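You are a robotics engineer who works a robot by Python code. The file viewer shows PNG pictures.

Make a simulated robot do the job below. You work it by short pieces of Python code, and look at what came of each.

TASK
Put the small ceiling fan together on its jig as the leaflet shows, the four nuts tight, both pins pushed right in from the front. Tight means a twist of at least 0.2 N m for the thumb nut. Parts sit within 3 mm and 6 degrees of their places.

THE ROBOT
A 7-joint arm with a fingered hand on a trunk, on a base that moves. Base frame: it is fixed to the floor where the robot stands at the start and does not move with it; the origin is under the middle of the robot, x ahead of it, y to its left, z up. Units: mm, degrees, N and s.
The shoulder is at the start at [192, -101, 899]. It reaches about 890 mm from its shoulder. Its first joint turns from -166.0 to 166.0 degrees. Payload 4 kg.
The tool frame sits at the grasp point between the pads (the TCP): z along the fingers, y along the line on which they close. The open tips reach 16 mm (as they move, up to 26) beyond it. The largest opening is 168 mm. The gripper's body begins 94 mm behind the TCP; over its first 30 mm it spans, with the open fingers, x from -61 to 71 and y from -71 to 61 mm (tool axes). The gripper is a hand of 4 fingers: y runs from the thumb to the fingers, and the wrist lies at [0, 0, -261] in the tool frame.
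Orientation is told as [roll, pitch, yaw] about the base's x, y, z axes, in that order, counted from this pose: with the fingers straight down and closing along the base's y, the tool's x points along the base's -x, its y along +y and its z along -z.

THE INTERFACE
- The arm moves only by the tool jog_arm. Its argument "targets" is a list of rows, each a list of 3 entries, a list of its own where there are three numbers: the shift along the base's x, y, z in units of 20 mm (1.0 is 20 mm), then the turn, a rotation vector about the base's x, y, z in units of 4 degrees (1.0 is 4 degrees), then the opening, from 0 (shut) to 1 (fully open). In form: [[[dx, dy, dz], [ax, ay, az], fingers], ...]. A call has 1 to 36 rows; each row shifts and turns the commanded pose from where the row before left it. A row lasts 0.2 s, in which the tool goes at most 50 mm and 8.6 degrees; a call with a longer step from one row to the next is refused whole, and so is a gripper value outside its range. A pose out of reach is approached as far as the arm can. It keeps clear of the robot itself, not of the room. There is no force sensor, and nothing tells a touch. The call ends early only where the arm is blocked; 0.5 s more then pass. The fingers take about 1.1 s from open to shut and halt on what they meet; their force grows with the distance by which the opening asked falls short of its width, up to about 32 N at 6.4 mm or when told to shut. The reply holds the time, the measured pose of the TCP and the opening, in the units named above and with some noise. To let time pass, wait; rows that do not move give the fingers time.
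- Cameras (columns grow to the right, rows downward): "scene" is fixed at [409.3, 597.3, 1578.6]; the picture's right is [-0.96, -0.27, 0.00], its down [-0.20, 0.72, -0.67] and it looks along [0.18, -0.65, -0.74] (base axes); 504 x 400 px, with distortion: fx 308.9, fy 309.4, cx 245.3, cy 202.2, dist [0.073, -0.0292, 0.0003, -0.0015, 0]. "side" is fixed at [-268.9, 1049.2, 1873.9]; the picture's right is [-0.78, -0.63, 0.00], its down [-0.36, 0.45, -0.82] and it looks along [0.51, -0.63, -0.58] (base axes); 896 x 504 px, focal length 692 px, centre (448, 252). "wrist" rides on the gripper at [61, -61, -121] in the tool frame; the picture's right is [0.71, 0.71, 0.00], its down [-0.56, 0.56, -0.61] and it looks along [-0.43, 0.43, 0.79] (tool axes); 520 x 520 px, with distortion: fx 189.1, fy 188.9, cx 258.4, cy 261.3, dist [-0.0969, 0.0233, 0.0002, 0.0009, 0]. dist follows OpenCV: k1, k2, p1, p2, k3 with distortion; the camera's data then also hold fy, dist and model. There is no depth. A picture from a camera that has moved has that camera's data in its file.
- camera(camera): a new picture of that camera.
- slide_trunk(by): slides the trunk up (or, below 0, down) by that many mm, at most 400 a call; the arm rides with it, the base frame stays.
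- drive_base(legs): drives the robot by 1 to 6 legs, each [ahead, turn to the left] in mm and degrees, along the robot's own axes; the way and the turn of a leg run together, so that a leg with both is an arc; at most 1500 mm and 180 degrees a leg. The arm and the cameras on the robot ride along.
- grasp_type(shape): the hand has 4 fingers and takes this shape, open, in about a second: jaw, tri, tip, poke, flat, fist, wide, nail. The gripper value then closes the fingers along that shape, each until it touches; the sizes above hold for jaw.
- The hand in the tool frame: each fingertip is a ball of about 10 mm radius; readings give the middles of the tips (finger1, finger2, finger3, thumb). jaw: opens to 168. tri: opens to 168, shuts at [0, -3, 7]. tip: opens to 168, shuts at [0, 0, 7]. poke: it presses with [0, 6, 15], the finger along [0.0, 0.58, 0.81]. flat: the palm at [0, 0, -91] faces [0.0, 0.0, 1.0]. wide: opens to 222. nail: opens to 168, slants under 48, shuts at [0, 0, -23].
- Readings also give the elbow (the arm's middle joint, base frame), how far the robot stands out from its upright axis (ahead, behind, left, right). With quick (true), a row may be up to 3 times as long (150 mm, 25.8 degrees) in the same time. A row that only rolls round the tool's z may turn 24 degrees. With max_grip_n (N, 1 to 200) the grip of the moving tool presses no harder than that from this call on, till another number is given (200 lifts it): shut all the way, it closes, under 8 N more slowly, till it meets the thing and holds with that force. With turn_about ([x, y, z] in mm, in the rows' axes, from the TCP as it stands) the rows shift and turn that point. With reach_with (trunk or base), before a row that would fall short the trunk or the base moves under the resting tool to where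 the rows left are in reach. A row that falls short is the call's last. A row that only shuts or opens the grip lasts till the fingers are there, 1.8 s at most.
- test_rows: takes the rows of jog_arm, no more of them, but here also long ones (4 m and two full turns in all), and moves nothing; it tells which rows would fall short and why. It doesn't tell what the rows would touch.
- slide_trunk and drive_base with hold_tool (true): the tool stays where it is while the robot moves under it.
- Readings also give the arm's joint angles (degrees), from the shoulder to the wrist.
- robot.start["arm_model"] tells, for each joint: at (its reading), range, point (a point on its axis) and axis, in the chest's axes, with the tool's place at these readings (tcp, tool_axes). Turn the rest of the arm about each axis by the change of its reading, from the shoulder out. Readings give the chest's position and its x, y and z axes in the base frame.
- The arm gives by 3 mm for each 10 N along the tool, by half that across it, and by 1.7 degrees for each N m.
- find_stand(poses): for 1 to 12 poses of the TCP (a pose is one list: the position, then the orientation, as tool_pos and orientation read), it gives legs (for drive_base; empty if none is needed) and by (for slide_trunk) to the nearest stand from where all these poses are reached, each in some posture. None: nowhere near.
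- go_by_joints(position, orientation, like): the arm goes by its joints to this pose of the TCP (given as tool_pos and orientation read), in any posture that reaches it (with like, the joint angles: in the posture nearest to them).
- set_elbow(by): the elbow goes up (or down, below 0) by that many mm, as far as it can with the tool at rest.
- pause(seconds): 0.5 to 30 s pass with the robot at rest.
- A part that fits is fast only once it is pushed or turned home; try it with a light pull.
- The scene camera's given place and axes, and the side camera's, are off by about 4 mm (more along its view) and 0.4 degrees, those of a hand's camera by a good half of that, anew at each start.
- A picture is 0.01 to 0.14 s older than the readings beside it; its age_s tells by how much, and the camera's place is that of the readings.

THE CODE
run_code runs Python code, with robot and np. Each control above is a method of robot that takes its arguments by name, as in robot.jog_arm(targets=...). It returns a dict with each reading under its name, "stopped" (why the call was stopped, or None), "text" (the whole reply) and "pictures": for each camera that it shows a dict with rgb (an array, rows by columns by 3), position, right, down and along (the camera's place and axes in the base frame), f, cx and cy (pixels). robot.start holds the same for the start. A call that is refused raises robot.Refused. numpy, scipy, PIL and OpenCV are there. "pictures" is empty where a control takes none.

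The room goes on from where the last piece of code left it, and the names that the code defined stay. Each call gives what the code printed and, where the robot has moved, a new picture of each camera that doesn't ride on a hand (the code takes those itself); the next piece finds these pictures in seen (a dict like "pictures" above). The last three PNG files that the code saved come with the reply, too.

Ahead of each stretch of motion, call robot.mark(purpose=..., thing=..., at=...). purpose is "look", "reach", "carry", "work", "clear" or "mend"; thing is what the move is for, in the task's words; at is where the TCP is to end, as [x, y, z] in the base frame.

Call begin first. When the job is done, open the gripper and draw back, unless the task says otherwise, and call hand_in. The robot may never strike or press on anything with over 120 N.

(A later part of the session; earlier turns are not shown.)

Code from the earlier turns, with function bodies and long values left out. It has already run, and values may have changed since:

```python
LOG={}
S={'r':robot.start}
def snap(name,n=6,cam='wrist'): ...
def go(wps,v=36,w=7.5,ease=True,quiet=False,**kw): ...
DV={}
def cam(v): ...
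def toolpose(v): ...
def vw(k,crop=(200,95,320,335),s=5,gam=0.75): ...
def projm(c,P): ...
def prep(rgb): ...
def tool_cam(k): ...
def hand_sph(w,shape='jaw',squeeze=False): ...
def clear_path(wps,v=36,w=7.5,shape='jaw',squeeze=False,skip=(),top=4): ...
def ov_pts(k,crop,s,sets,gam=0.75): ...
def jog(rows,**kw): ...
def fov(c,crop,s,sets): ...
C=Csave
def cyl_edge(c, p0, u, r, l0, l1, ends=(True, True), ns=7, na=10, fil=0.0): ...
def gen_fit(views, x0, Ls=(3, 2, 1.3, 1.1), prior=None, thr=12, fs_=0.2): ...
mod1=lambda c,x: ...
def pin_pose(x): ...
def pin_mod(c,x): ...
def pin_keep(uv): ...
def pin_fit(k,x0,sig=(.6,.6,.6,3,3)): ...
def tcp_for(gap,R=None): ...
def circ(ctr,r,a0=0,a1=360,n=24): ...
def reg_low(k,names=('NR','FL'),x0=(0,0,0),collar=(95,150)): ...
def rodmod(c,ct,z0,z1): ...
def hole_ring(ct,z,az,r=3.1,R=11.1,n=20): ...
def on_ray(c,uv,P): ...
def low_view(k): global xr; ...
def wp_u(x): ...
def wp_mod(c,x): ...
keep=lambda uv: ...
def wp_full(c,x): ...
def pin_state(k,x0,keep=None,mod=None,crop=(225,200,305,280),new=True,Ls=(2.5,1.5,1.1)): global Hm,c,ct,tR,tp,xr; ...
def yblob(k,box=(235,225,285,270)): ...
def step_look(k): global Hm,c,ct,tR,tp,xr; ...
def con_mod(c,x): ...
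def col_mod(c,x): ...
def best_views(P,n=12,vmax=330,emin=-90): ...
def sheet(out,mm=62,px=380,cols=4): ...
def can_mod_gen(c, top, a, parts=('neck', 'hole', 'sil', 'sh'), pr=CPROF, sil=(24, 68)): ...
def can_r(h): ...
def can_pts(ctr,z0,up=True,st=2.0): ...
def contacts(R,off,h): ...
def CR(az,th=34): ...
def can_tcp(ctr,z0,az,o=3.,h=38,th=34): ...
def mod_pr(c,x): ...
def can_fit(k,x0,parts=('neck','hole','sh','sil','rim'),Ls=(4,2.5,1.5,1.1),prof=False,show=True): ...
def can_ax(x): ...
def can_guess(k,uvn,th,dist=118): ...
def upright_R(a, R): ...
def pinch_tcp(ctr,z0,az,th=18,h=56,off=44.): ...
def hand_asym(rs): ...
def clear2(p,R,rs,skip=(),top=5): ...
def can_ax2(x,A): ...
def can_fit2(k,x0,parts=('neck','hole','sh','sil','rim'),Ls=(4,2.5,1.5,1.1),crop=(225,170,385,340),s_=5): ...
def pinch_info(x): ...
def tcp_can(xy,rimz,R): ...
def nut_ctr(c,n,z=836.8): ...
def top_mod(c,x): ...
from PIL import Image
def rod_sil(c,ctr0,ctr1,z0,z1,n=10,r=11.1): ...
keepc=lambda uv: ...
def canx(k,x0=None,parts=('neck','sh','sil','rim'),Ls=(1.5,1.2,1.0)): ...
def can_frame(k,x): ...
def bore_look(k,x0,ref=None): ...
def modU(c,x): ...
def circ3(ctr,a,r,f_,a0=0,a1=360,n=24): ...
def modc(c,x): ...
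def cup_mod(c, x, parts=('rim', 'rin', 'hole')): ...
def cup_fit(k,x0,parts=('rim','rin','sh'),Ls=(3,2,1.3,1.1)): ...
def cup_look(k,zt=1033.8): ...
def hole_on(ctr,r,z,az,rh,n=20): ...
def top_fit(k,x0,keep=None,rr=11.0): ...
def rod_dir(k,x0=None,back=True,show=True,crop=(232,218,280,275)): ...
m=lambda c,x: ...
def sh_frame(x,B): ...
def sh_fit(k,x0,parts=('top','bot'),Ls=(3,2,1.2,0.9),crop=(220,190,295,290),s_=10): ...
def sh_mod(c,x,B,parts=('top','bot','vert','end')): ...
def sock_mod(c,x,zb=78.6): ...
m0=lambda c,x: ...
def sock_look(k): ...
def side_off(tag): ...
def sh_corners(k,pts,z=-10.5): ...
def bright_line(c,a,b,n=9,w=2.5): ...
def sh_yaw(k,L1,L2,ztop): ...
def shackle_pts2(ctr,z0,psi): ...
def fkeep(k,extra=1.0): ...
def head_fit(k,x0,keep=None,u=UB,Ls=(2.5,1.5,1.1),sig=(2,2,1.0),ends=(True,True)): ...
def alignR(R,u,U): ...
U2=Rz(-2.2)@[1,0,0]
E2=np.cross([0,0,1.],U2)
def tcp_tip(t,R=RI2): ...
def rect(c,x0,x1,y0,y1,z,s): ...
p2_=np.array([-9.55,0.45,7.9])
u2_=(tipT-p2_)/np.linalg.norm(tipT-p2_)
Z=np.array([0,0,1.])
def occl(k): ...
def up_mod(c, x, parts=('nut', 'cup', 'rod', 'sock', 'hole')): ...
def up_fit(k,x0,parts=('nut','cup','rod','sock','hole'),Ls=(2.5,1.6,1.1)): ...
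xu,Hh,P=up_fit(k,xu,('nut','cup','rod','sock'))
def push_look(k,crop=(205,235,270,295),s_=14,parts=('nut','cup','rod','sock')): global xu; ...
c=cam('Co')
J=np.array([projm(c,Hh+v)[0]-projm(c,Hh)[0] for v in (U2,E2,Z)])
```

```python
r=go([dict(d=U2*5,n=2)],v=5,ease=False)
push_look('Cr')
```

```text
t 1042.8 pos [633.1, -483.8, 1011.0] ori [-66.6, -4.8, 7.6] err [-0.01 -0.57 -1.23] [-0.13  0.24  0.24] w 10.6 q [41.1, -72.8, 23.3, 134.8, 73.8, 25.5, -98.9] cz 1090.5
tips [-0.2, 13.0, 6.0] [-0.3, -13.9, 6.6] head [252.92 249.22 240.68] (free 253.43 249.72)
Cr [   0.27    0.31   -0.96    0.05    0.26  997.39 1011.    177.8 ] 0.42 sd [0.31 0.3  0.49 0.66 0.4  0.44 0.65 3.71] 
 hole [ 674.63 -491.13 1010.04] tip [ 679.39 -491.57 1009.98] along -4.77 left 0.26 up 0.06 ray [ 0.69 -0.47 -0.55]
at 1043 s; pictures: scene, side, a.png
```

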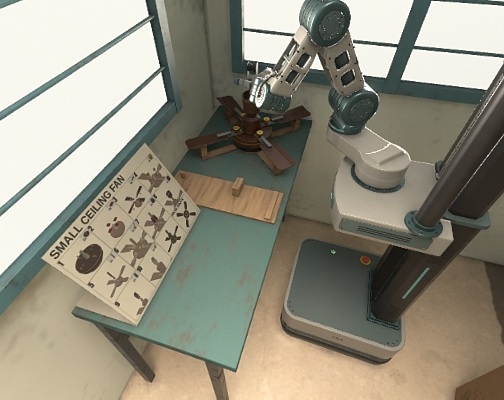

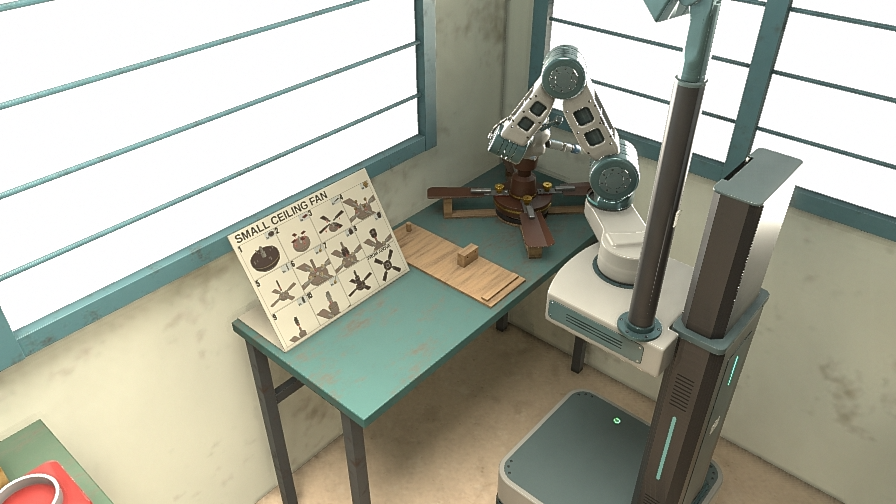

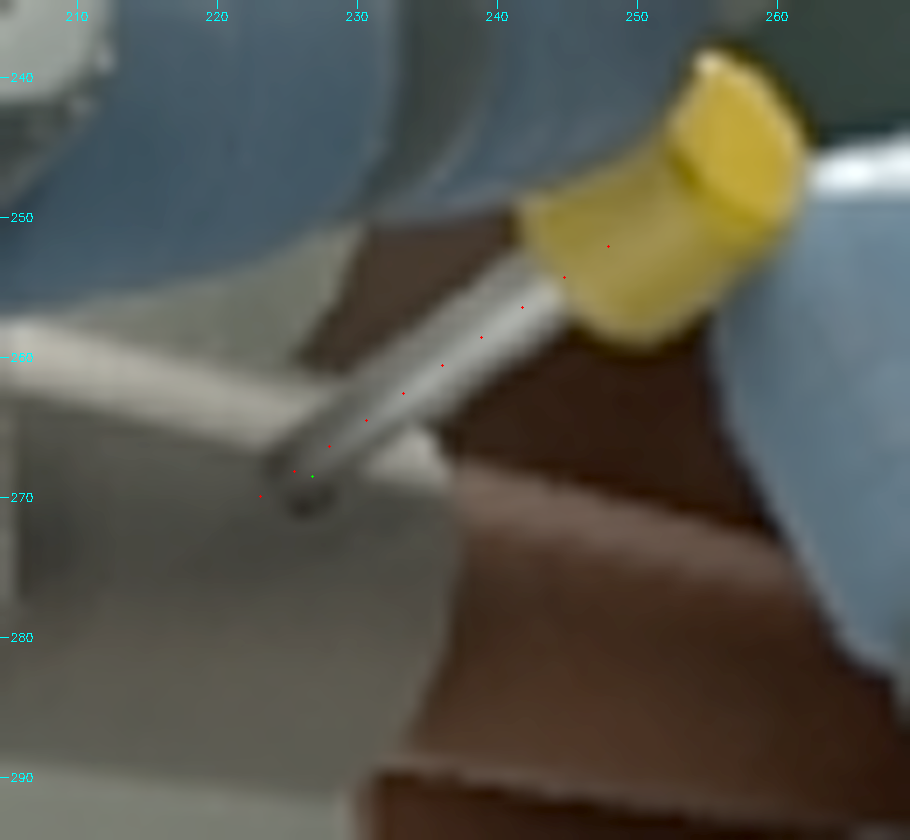

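```python
r=go([dict(d=U2*3+[0,0,0.7]+E2*0.2,n=1),dict(d=U2*4,n=1)],v=5,ease=False)
push_look('Cs')
```

```text
t 1043.7 pos [640.3, -484.2, 1011.1] ori [-66.6, -4.8, 7.6] err [ 0.19 -0.9  -1.83] [-0.13  0.24  0.24] w 10.6 q [40.6, -71.6, 24.1, 133.2, 74.0, 25.1, -99.9] cz 1090.5
tips [-0.2, 13.0, 6.0] [-0.3, -13.9, 6.6] head [252.92 249.24 242.56] (free 253.43 249.72)
Cs [  -0.15    0.37   -0.85   -0.26    0.36  997.24 1011.    177.8 ] 0.3 sd [0.2  0.2  0.31 0.35 0.27 0.3  0.47 2.68] 
 hole [ 673.9  -490.97 1010.15] tip [ 686.15 -490.68 1009.72] along -12.23 left -0.76 up 0.43 ray [ 0.66 -0.49 -0.56]
at 1044 s; pictures: scene, side, a.png
```

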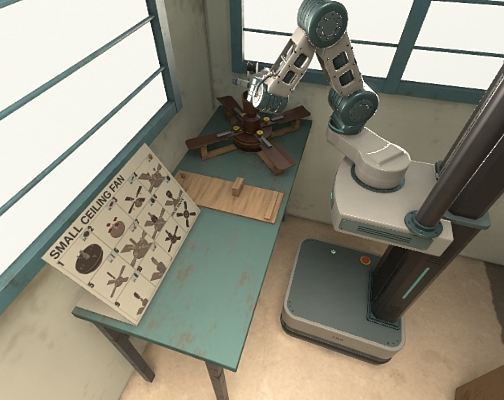

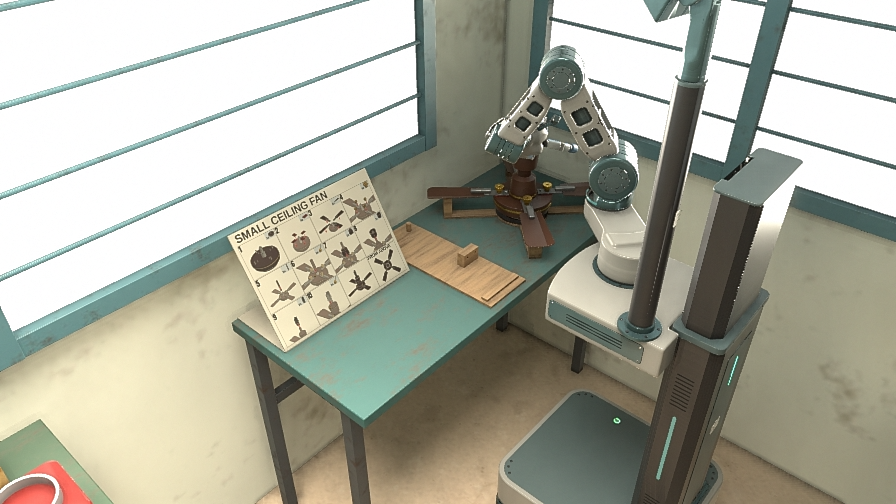

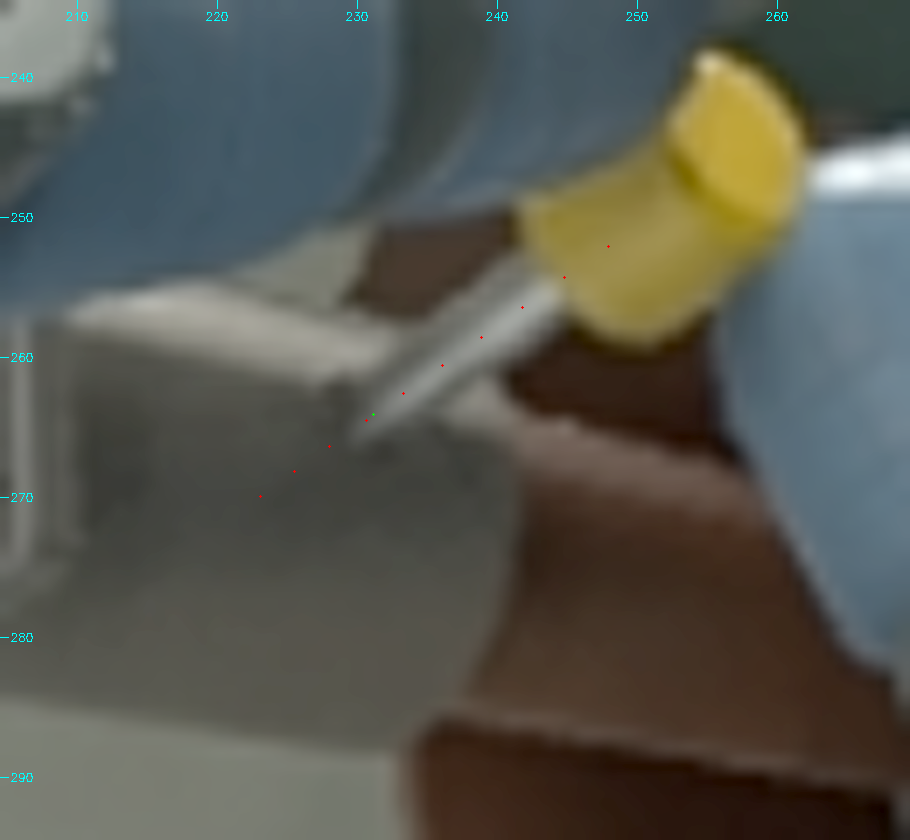

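```python
r=go([dict(d=U2*9+[0,0,0.4],n=2)],v=5,ease=False)
push_look('Ct')
```

```text
t 1044.5 pos [649.8, -483.7, 1014.0] ori [-66.6, -4.8, 7.5] err [ 0.7  -0.05  0.67] [-0.13  0.24  0.14] w 10.6 q [40.1, -70.0, 24.9, 131.1, 74.3, 24.6, -101.7] cz 1090.5
tips [-0.2, 13.0, 6.0] [-0.3, -13.9, 6.6] head [253.03 249.3  244.46] (free 253.43 249.72)
Ct [   0.55   -0.17   -1.47    0.17    0.08  997.18 1011.    177.8 ] 0.21 sd [0.14 0.14 0.22 0.29 0.2  0.23 0.33 1.91] 
 hole [ 675.04 -491.79 1009.53] tip [ 695.47 -492.11 1010.51] along -20.43 left -0.47 up -0.98 ray [ 0.63 -0.5  -0.59]
at 1045 s; pictures: scene, side, a.png
```

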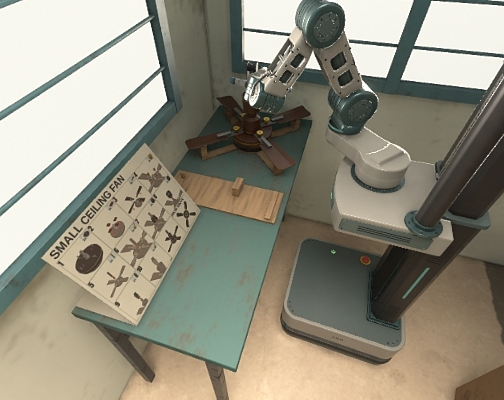

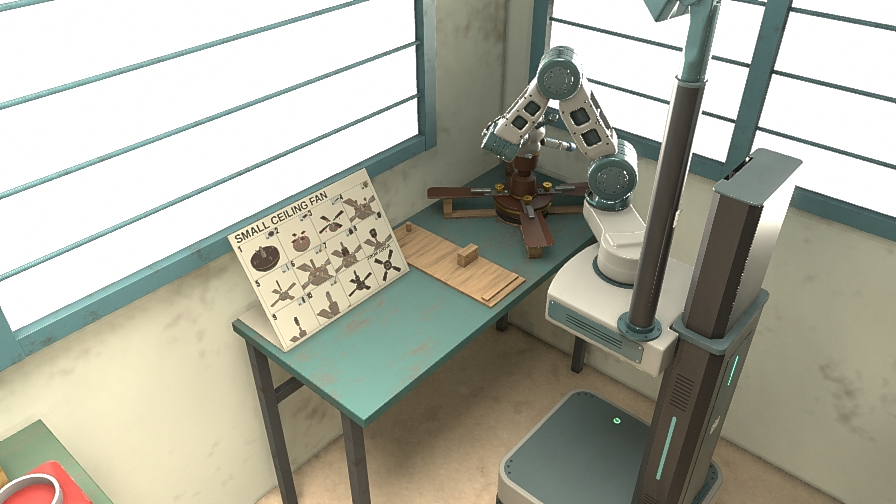

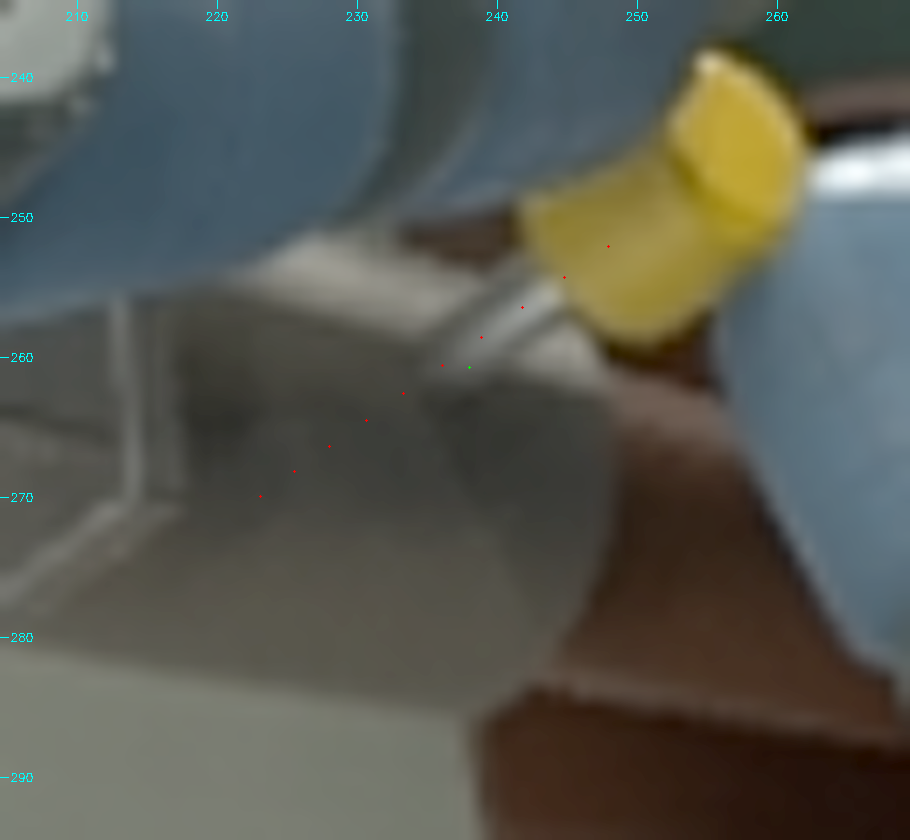

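```python
r=go([dict(d=U2*1.5+[0,0,-0.8]-E2*0.2,n=1),dict(d=U2*5.5,n=2)],v=5,ease=False)
push_look('Cu')
```

```text
t 1045.5 pos [656.1, -484.7, 1013.5] ori [-66.6, -4.8, 7.5] err [ 0.01 -0.59  0.97] [-0.13  0.24  0.14] w 10.6 q [39.8, -68.7, 25.9, 129.4, 74.2, 23.8, -102.5] cz 1090.5
tips [-0.2, 13.0, 6.0] [-0.3, -13.9, 6.6] head [253.02 249.24 237.71] (free 253.43 249.72)
Cu [   0.8     0.32    0.15    0.8    -0.17  997.03 1011.    177.8 ] 0.19 sd [0.11 0.13 0.17 0.24 0.17 0.18 0.29 1.68] 
 hole [ 675.91 -491.56 1011.15] tip [ 703.04 -493.27 1011.  ] along -27.18 left 0.67 up 0.15 ray [ 0.61 -0.51 -0.6 ]
at 1045 s; pictures: scene, side, a.png
```

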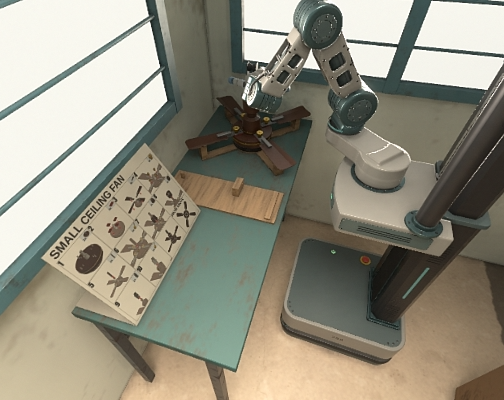

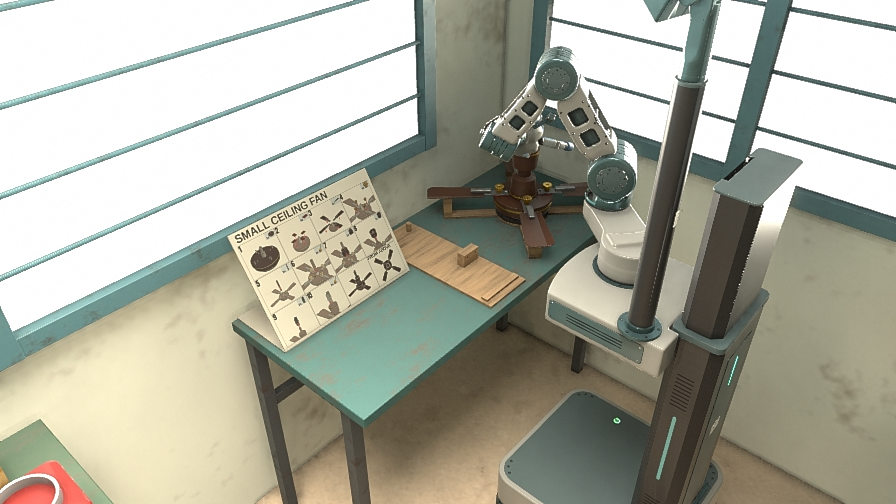

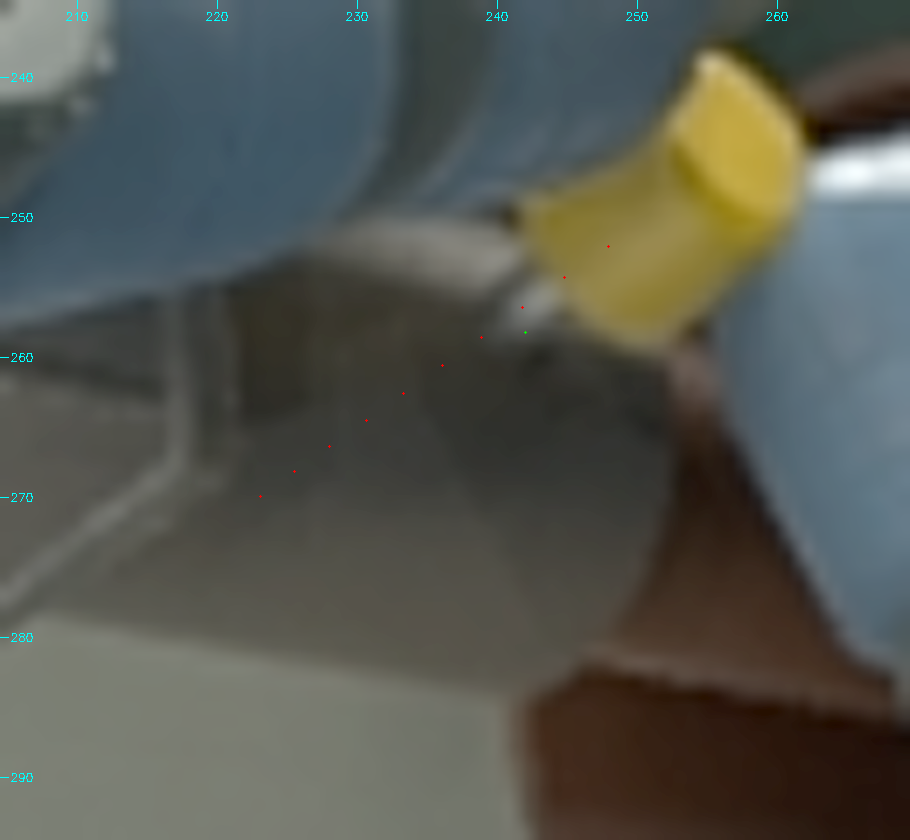

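```python
r=go([dict(d=U2*5+E2*0.3,n=2)],v=5,ease=False)
push_look('Cv')
```

```text
t 1046.1 pos [660.5, -484.0, 1012.2] ori [-66.6, -4.8, 7.6] err [-0.6   0.01 -0.33] [-0.13  0.24  0.24] w 10.5 q [39.4, -68.1, 26.5, 128.4, 74.4, 23.7, -103.1] cz 1090.5
tips [0.2, 13.9, 6.0] [-0.7, -14.1, 5.3] head [253.49 249.25 225.96] (free 253.43 249.72)
Cv [   0.76    0.77   -1.48    0.08    0.12  996.89 1011.    177.8 ] 0.22 sd [0.13 0.16 0.22 0.26 0.2  0.26 0.35 1.98] 
 hole [ 675.15 -490.81 1009.52] tip [ 707.38 -491.24 1008.86] along -32.22 left -0.81 up 0.67 ray [ 0.59 -0.52 -0.61]
at 1046 s; pictures: scene, side, a.png
```

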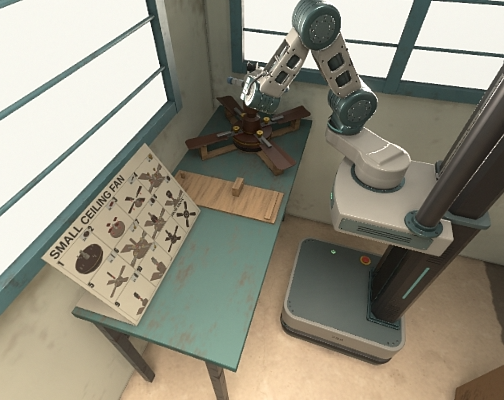

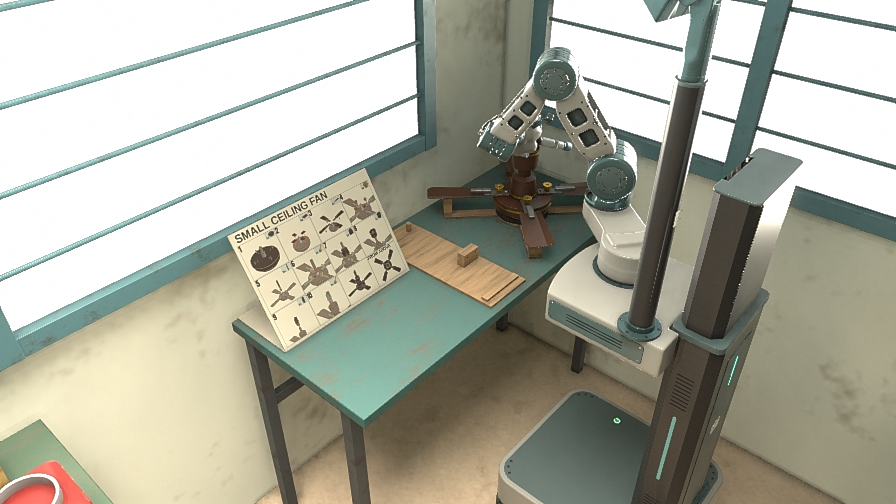

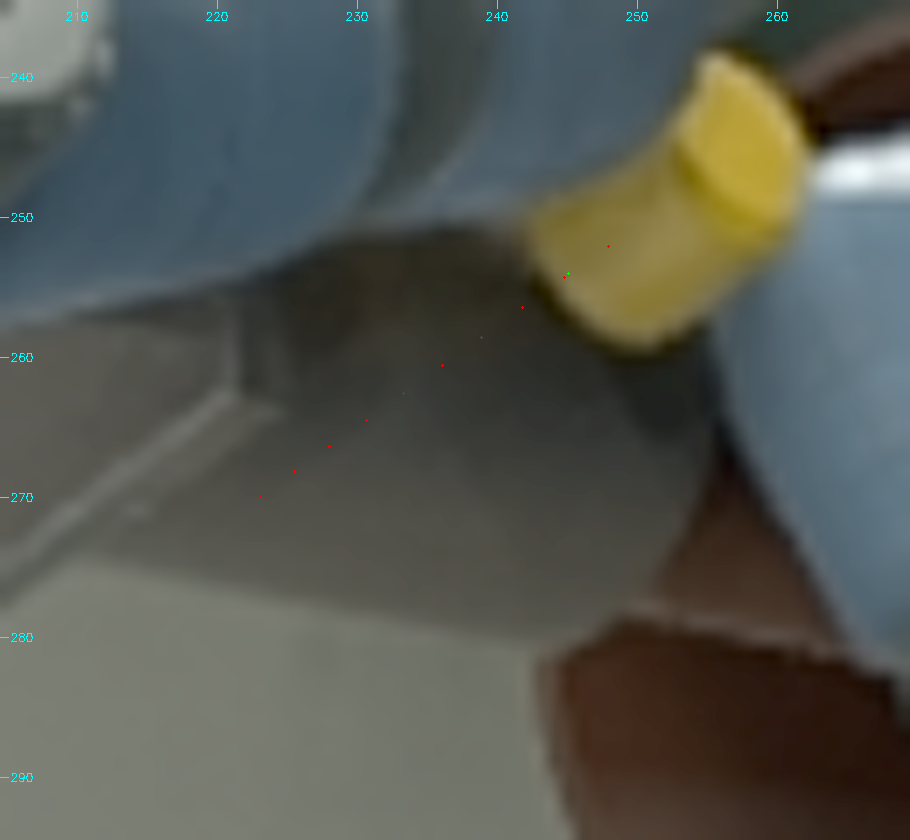

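```python
r=go([dict(d=U2*4.6+[0,0,0.4]-E2*0.3,n=2)],v=5,ease=False)
push_look('Cw',(205,230,275,295),13)
```

```text
t 1046.8 pos [664.8, -484.4, 1013.2] ori [-66.6, -4.8, 7.6] err [-0.88  0.08  0.27] [-0.13  0.24  0.24] w 10.2 q [39.1, -67.3, 27.0, 127.4, 74.4, 23.4, -103.7] cz 1090.5
tips [0.2, 13.9, 6.0] [-0.7, -14.1, 5.3] head [253.66 249.21 222.13] (free 253.43 249.72)
Cw [   0.1     1.75   -1.63    0.42   -0.09  996.92 1011.    177.8 ] 0.22 sd [0.12 0.16 0.2  0.27 0.2  0.25 0.34 1.92] 
 hole [ 674.83 -490.05 1009.37] tip [ 710.79 -490.79 1008.87] along -35.96 left -0.64 up 0.51 ray [ 0.58 -0.53 -0.62]
at 1047 s; pictures: scene, side, a.png
```

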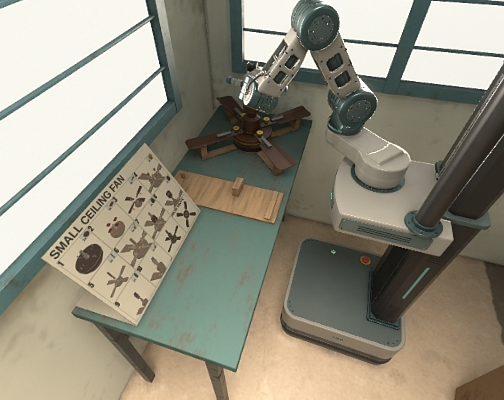

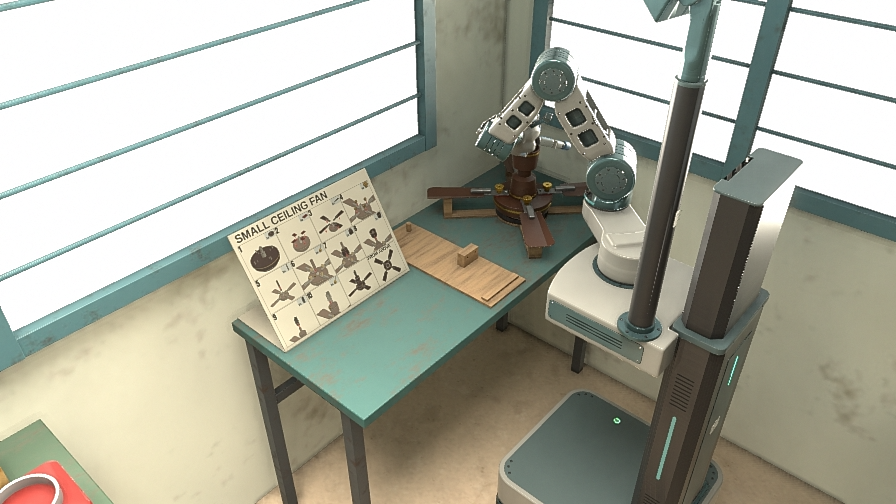

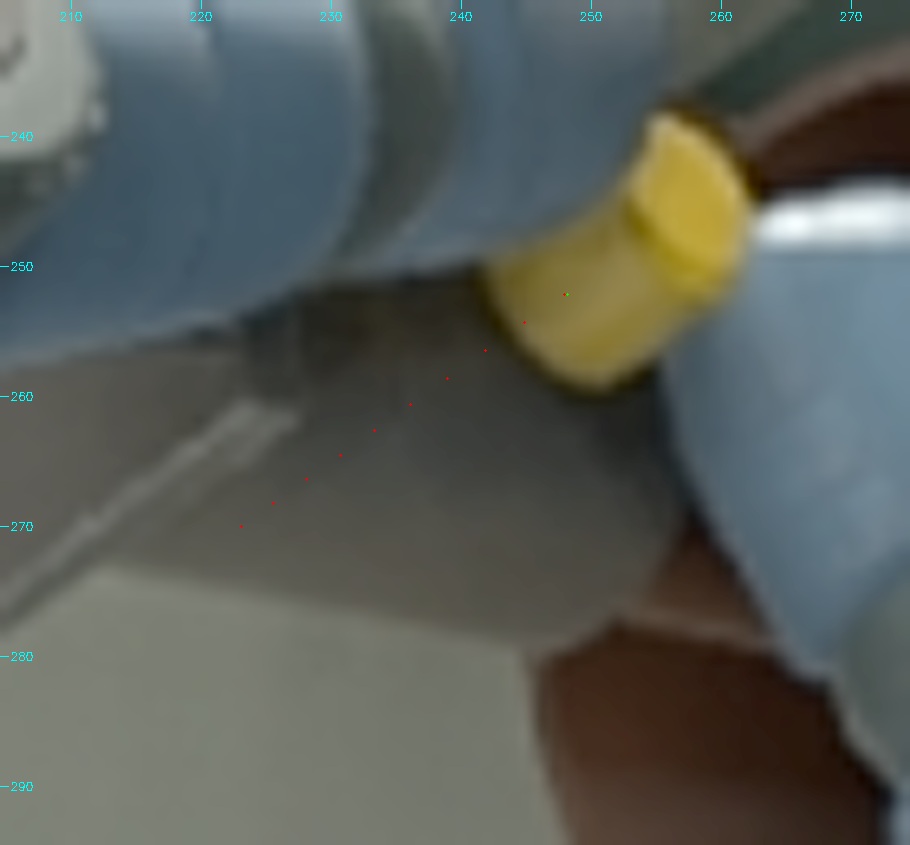

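```python
r=go([dict(d=U2*2.0,n=1)],v=5,ease=False)
push_look('Cx',(205,230,275,295),13)
Image.fromarray(np.hstack([vw(k,(205,235,275,290),11,0.6) for k in ('Cw','Cx')])).save('b.png')
```

```text
t 1047.3 pos [666.8, -483.9, 1013.0] ori [-66.6, -4.8, 7.6] err [-0.88  0.66  0.07] [-0.13  0.24  0.24] w 10.2 q [39.0, -66.9, 27.1, 126.8, 74.5, 23.3, -104.3] cz 1090.5
tips [0.2, 13.9, 6.0] [-0.7, -14.1, 5.3] head [253.67 249.21 223.15] (free 253.43 249.72)
Cx [   0.59    0.14   -1.65    1.06    1.34  999.14 1011.    177.8 ] 0.34 sd [0.22 0.26 0.39 0.47 0.32 0.52 0.53 3.04] 
 hole [ 675.97 -490.23 1009.35] tip [ 713.91 -491.83 1010.53] along -37.98 left 0.15 up -1.18 ray [ 0.57 -0.53 -0.63]
at 1047 s; pictures: scene, side, a.png, b.png
```

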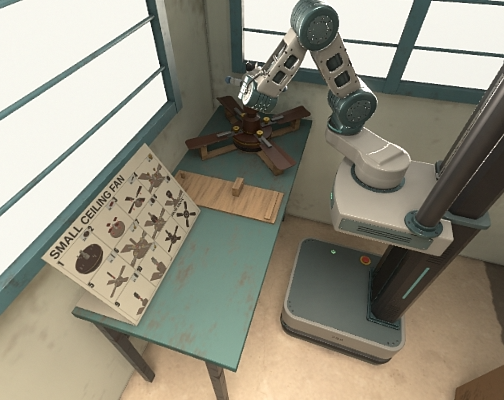

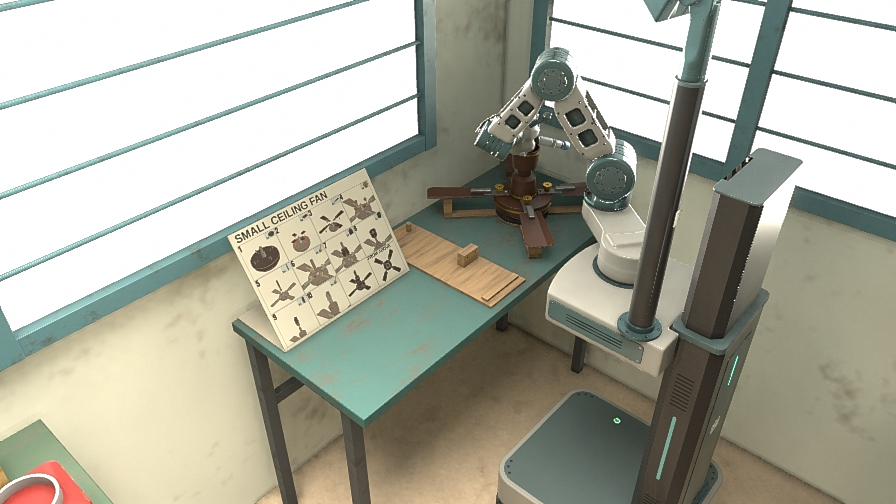

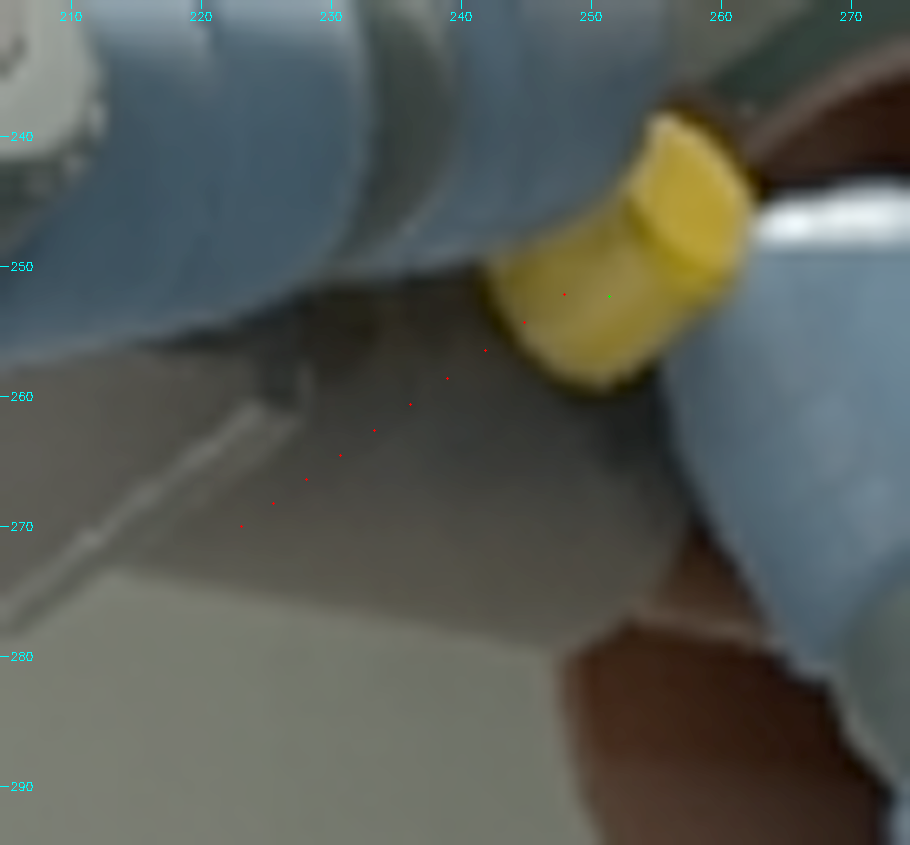

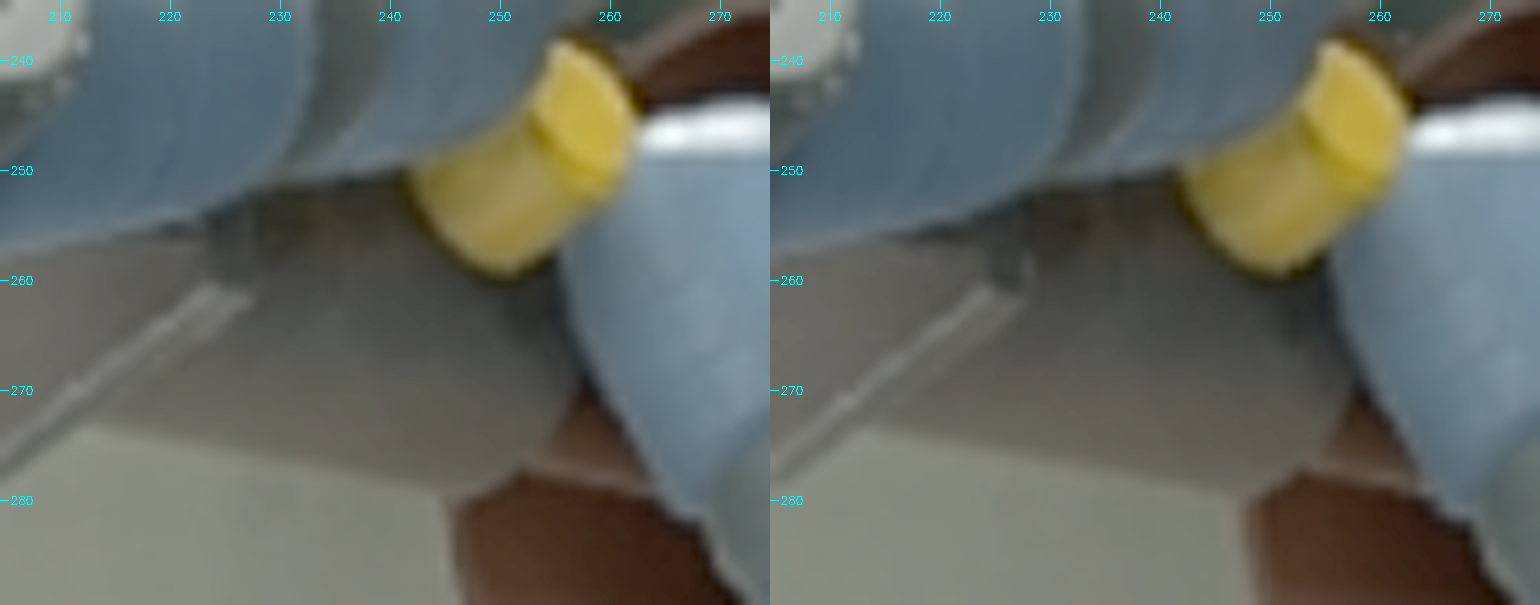

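```python
robot.mark(purpose='clear',thing='pin',at=(C['p']-U2*8-C['R'][:,2]*22).tolist())
r=jog([[[0,0,0],[0,0,0],21/168.]]); C['g']=21/168.; print(S['r']['fingertips'])
k='Cy'; snap(k,8); DV[k]=np.zeros(6); print(yblob(k))
Image.fromarray(np.hstack([vw(k_,(205,225,285,290),9,0.6) for k_ in ('Cx',k)])).save('a.png')
wp=[dict(d=-U2*3.5,n=1,g=24),dict(d=-U2*3-C['R'][:,2]*22,g=26)]
print(clear_path(wp,10,7.5,'tip',top=3))
```

```text
t 1048.3 pos [666.5, -483.8, 1013.1] ori [-66.6, -4.8, 7.6] err [-1.18  0.76  0.17] [-0.13, 0.24, 0.24] w 21.0 q [39.0, -66.9, 27.1, 126.8, 74.5, 23.3, -104.3]
[[98.1, 0.2, 5.2], [0.5, 18.9, 6.6], [-108.8, 0.2, -0.7], [0.0, -17.8, 5.8]]
[252.55 248.07 326.68]
(5, [(-5.2, 'shackle', 'th', 0), (2.5, 'rod', 'f2', 0), (9.2, 'canU', 'f2', 0)])
at 1048 s; pictures: scene, side, a.png
```

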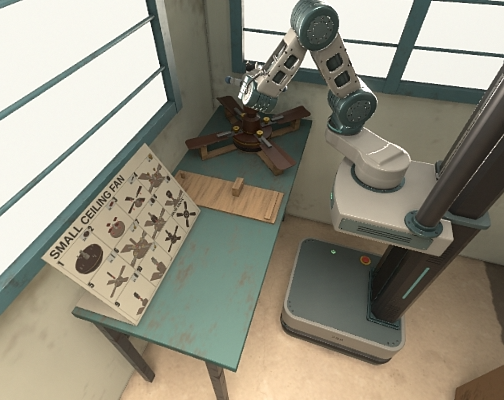

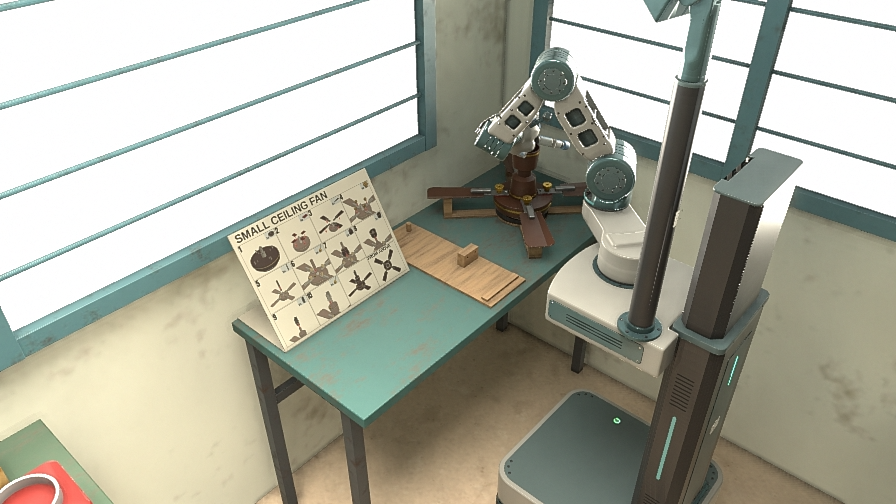

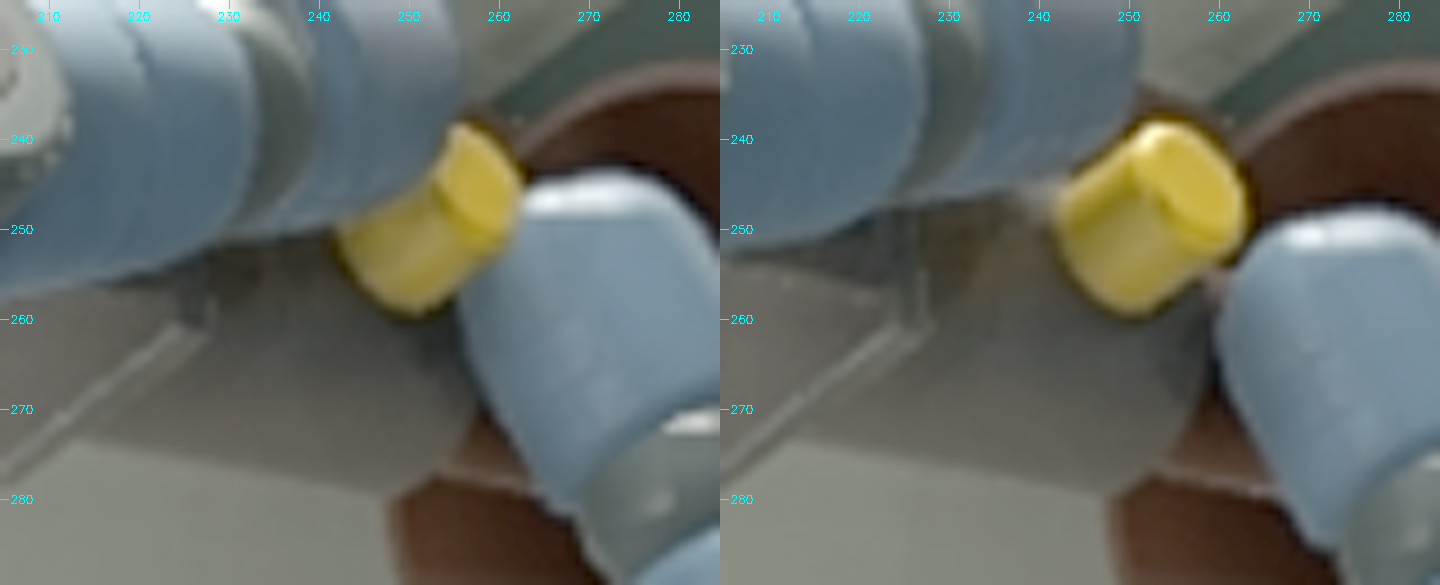

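```python
r=go([dict(d=-U2*5,n=2),dict(d=-U2*13,n=2)],v=8,ease=False)
k='Cz'; snap(k,16); DV[k]=np.zeros(6); print(S['r']['fingertips'])
Image.fromarray(vw(k,(195,230,285,300),11,0.6)).save('a.png')
def occl(k):
    c=tool_cam(k); ft=np.array(LOG[k]['read']['fingertips']); w_=ft[1,1]-ft[3,1]-19; Sx,N=hand_sph(w_,'tip',True); N=np.array(N); m=np.isin(N,['f2','th'])
    Q=projm(c,Sx[m,:3]); RR=189*(Sx[m,3]+1.5)/((Sx[m,:3]-c['position'])@c['along'])+1.2
    return lambda uv:((np.linalg.norm(uv[:,None]-Q[None],axis=2)>RR[None]).all(1)&(uv[:,1]<321)).astype(float)
xu,Hh,P=up_fit(k,[0.5,0.5,-1.5,0.3,0.2,997,1011,177.8],('nut','cup','rod','sock'))
c=cam(k); H0=Hh+[0,0,-1.0]
m=lambda c,x: cyl_edge(c,H0-U2*x[0]+E2*x[1]+Z*x[2],U2,6.5,-12,0,ends=(True,True),fil=1)
x,s,sd=gen_fit([(c,prep(c['rgb']),m,occl(k))],[0,0,0],Ls=(2.5,1.5,1.1),prior=(np.zeros(3),np.array([5,.25,.25]))); print('gap,left,up',x,s,sd)
Image.fromarray(ov_pts(k,(195,230,285,300),11,[(P,(0,255,0)),(m(c,x)[0],(255,0,0))],0.6)).save('b.png')
```

```text
t 1049.6 pos [647.5, -485.8, 1014.6] ori [-66.6, -4.8, 7.6] err [-2.19 -1.93  1.67] [-0.13  0.24  0.24] w 20.7 q [39.8, -69.6, 24.6, 131.7, 74.1, 24.2, -101.3] cz 1090.5
[[122.3, -0.6, -11.3], [0.3, 19.7, 7.3], [-121.6, -0.1, -9.5], [0.0, -19.0, 6.1]]
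Cz [   0.55    0.93   -2.26   -0.13    0.31  997.55 1011.    177.8 ] 0.51 sd [0.35 0.4  0.56 0.64 0.53 0.57 0.8  4.58] 
 hole [ 674.73 -490.47 1008.74] tip [ 694.38 -491.78 1010.2 ] along -19.69 left 0.55 up -1.46 ray [ 0.64 -0.49 -0.59]
gap,left,up [0.65 0.25 1.45] 0.15 [0.3  0.23 0.28]
at 1050 s; pictures: scene, side, a.png, b.png
```

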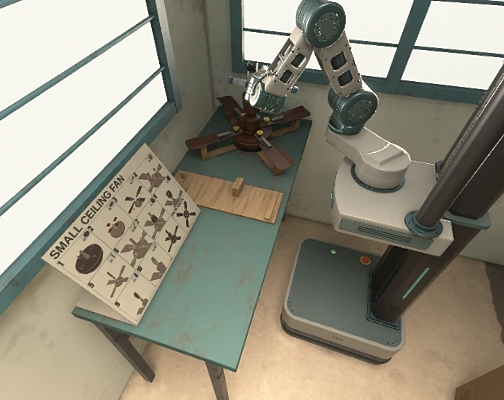

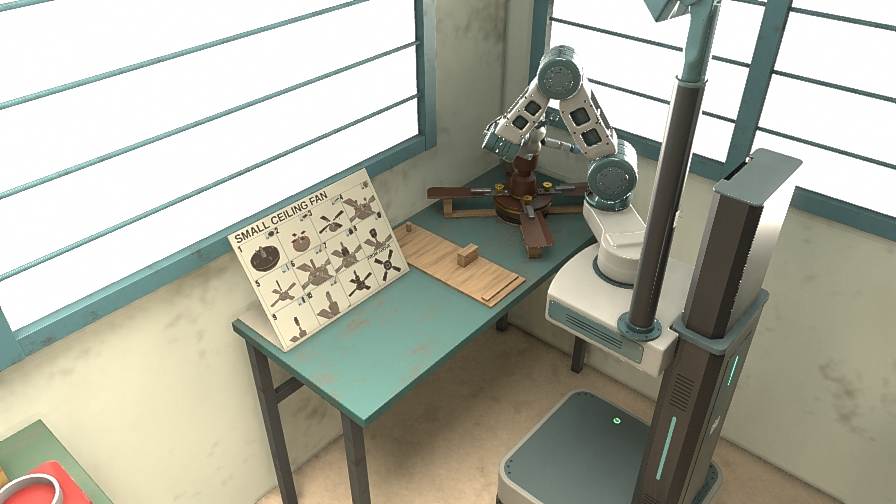

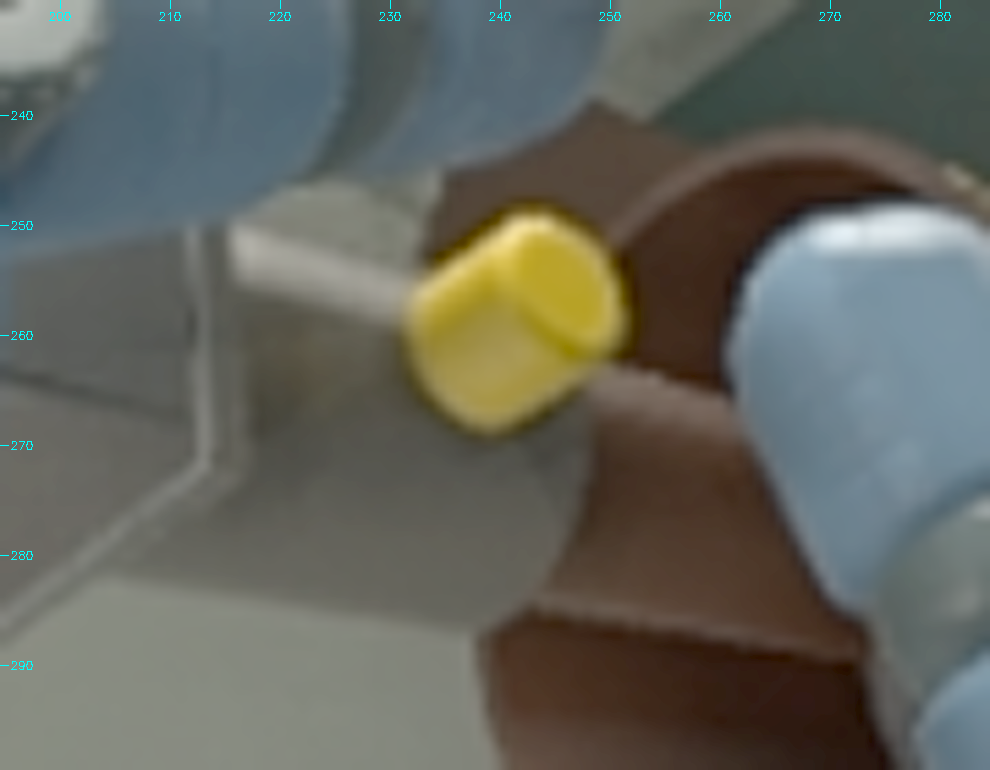

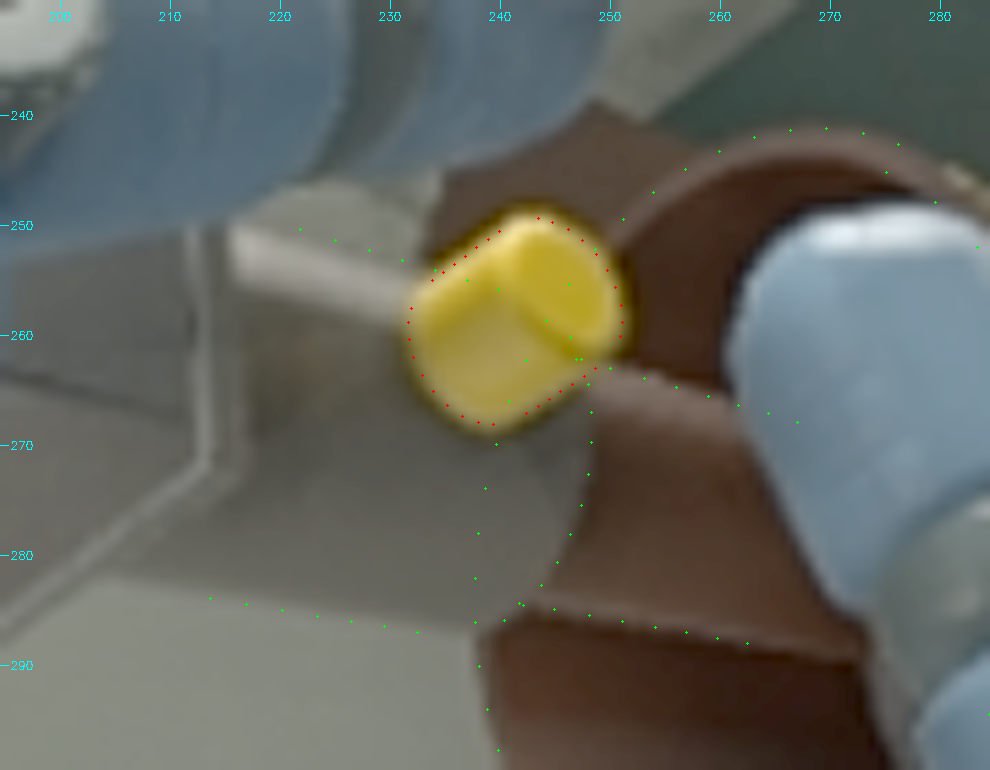

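```python
tp,Rt=toolpose('Cz'); hin=H0-U2*x[0]+E2*x[1]+Z*x[2]; hend=hin-U2*12; print('inner face px',projm(cam('Cz'),hin),'end in tool',Rt.T@(hend-tp))
ballT=np.array([0,-0.3,4.2]); tgt=hend-U2*9.4-Rt@ballT; dd=tgt-tp; print('along',dd@U2,'left',dd@E2,'up',dd[2])
robot.mark(purpose='work',thing='pin',at=(C['p']+dd+U2*3).tolist())
lat=dd-U2*(dd@U2)
r=go([dict(d=lat,g=4,n=3),dict(d=U2*(dd@U2+0.5),n=2)],v=4,ease=False,max_grip_n=7)
def seat_look(k,ref='Cz'):
    global xu
    snap(k,14); DV[k]=np.zeros(6); print(S['r']['fingertips'],yblob(k,(225,230,275,275)))
    xu,Hh,P=up_fit(k,xu,('nut','cup','rod','sock')); c=cam(k); H0=Hh+[0,0,0.3]
    m=lambda c,x: cyl_edge(c,H0-U2*x[0]+E2*x[1]+Z*x[2],U2,6.5,-12,0,ends=(True,True),fil=1)
    x,s,sd=gen_fit([(c,prep(c['rgb']),m,occl(k))],[0.5,0,0],Ls=(2,1.4,1.1),prior=(np.zeros(3),np.array([5,.25,.25]))); print('gap,left,up',x,s,sd)
    Image.fromarray(np.hstack([vw(ref,(200,230,280,295),9,0.6),vw(k,(200,230,280,295),9,0.6)])).save('a.png')
seat_look('D0')
```

```text
inner face px [[237.02 261.78]] end in tool [-13.62   1.83   8.16]
along 4.753007031133371 left -0.36090147373213816 up -2.3200688977846085
t 1052.3 pos [655.2, -484.7, 1011.8] ori [-66.6, -4.8, 7.5] err [ 0.27 -0.27  1.19] [-0.13  0.24  0.14] w 4.1 q [39.4, -68.5, 25.7, 130.2, 74.1, 23.8, -101.9] cz 1090.5
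[[124.5, 0.1, -12.7], [0.5, 11.7, 6.9], [-123.6, -0.2, -12.0], [-0.3, -11.2, 6.9]] [243.85 256.41 217.95]
D0 [   1.39    0.03   -1.69    0.21    0.36  997.23 1011.    177.8 ] 0.32 sd [0.19 0.23 0.32 0.42 0.3  0.31 0.5  2.83] 
 hole [ 675.91 -491.32 1009.31] tip [ 701.62 -492.25 1008.49] along -25.72 left -0.06 up 0.82 ray [ 0.62 -0.51 -0.59]
gap,left,up [ 0.71  0.42 -0.15] 0.09 [0.3  0.2  0.26]
at 1052 s; pictures: scene, side, a.png
```

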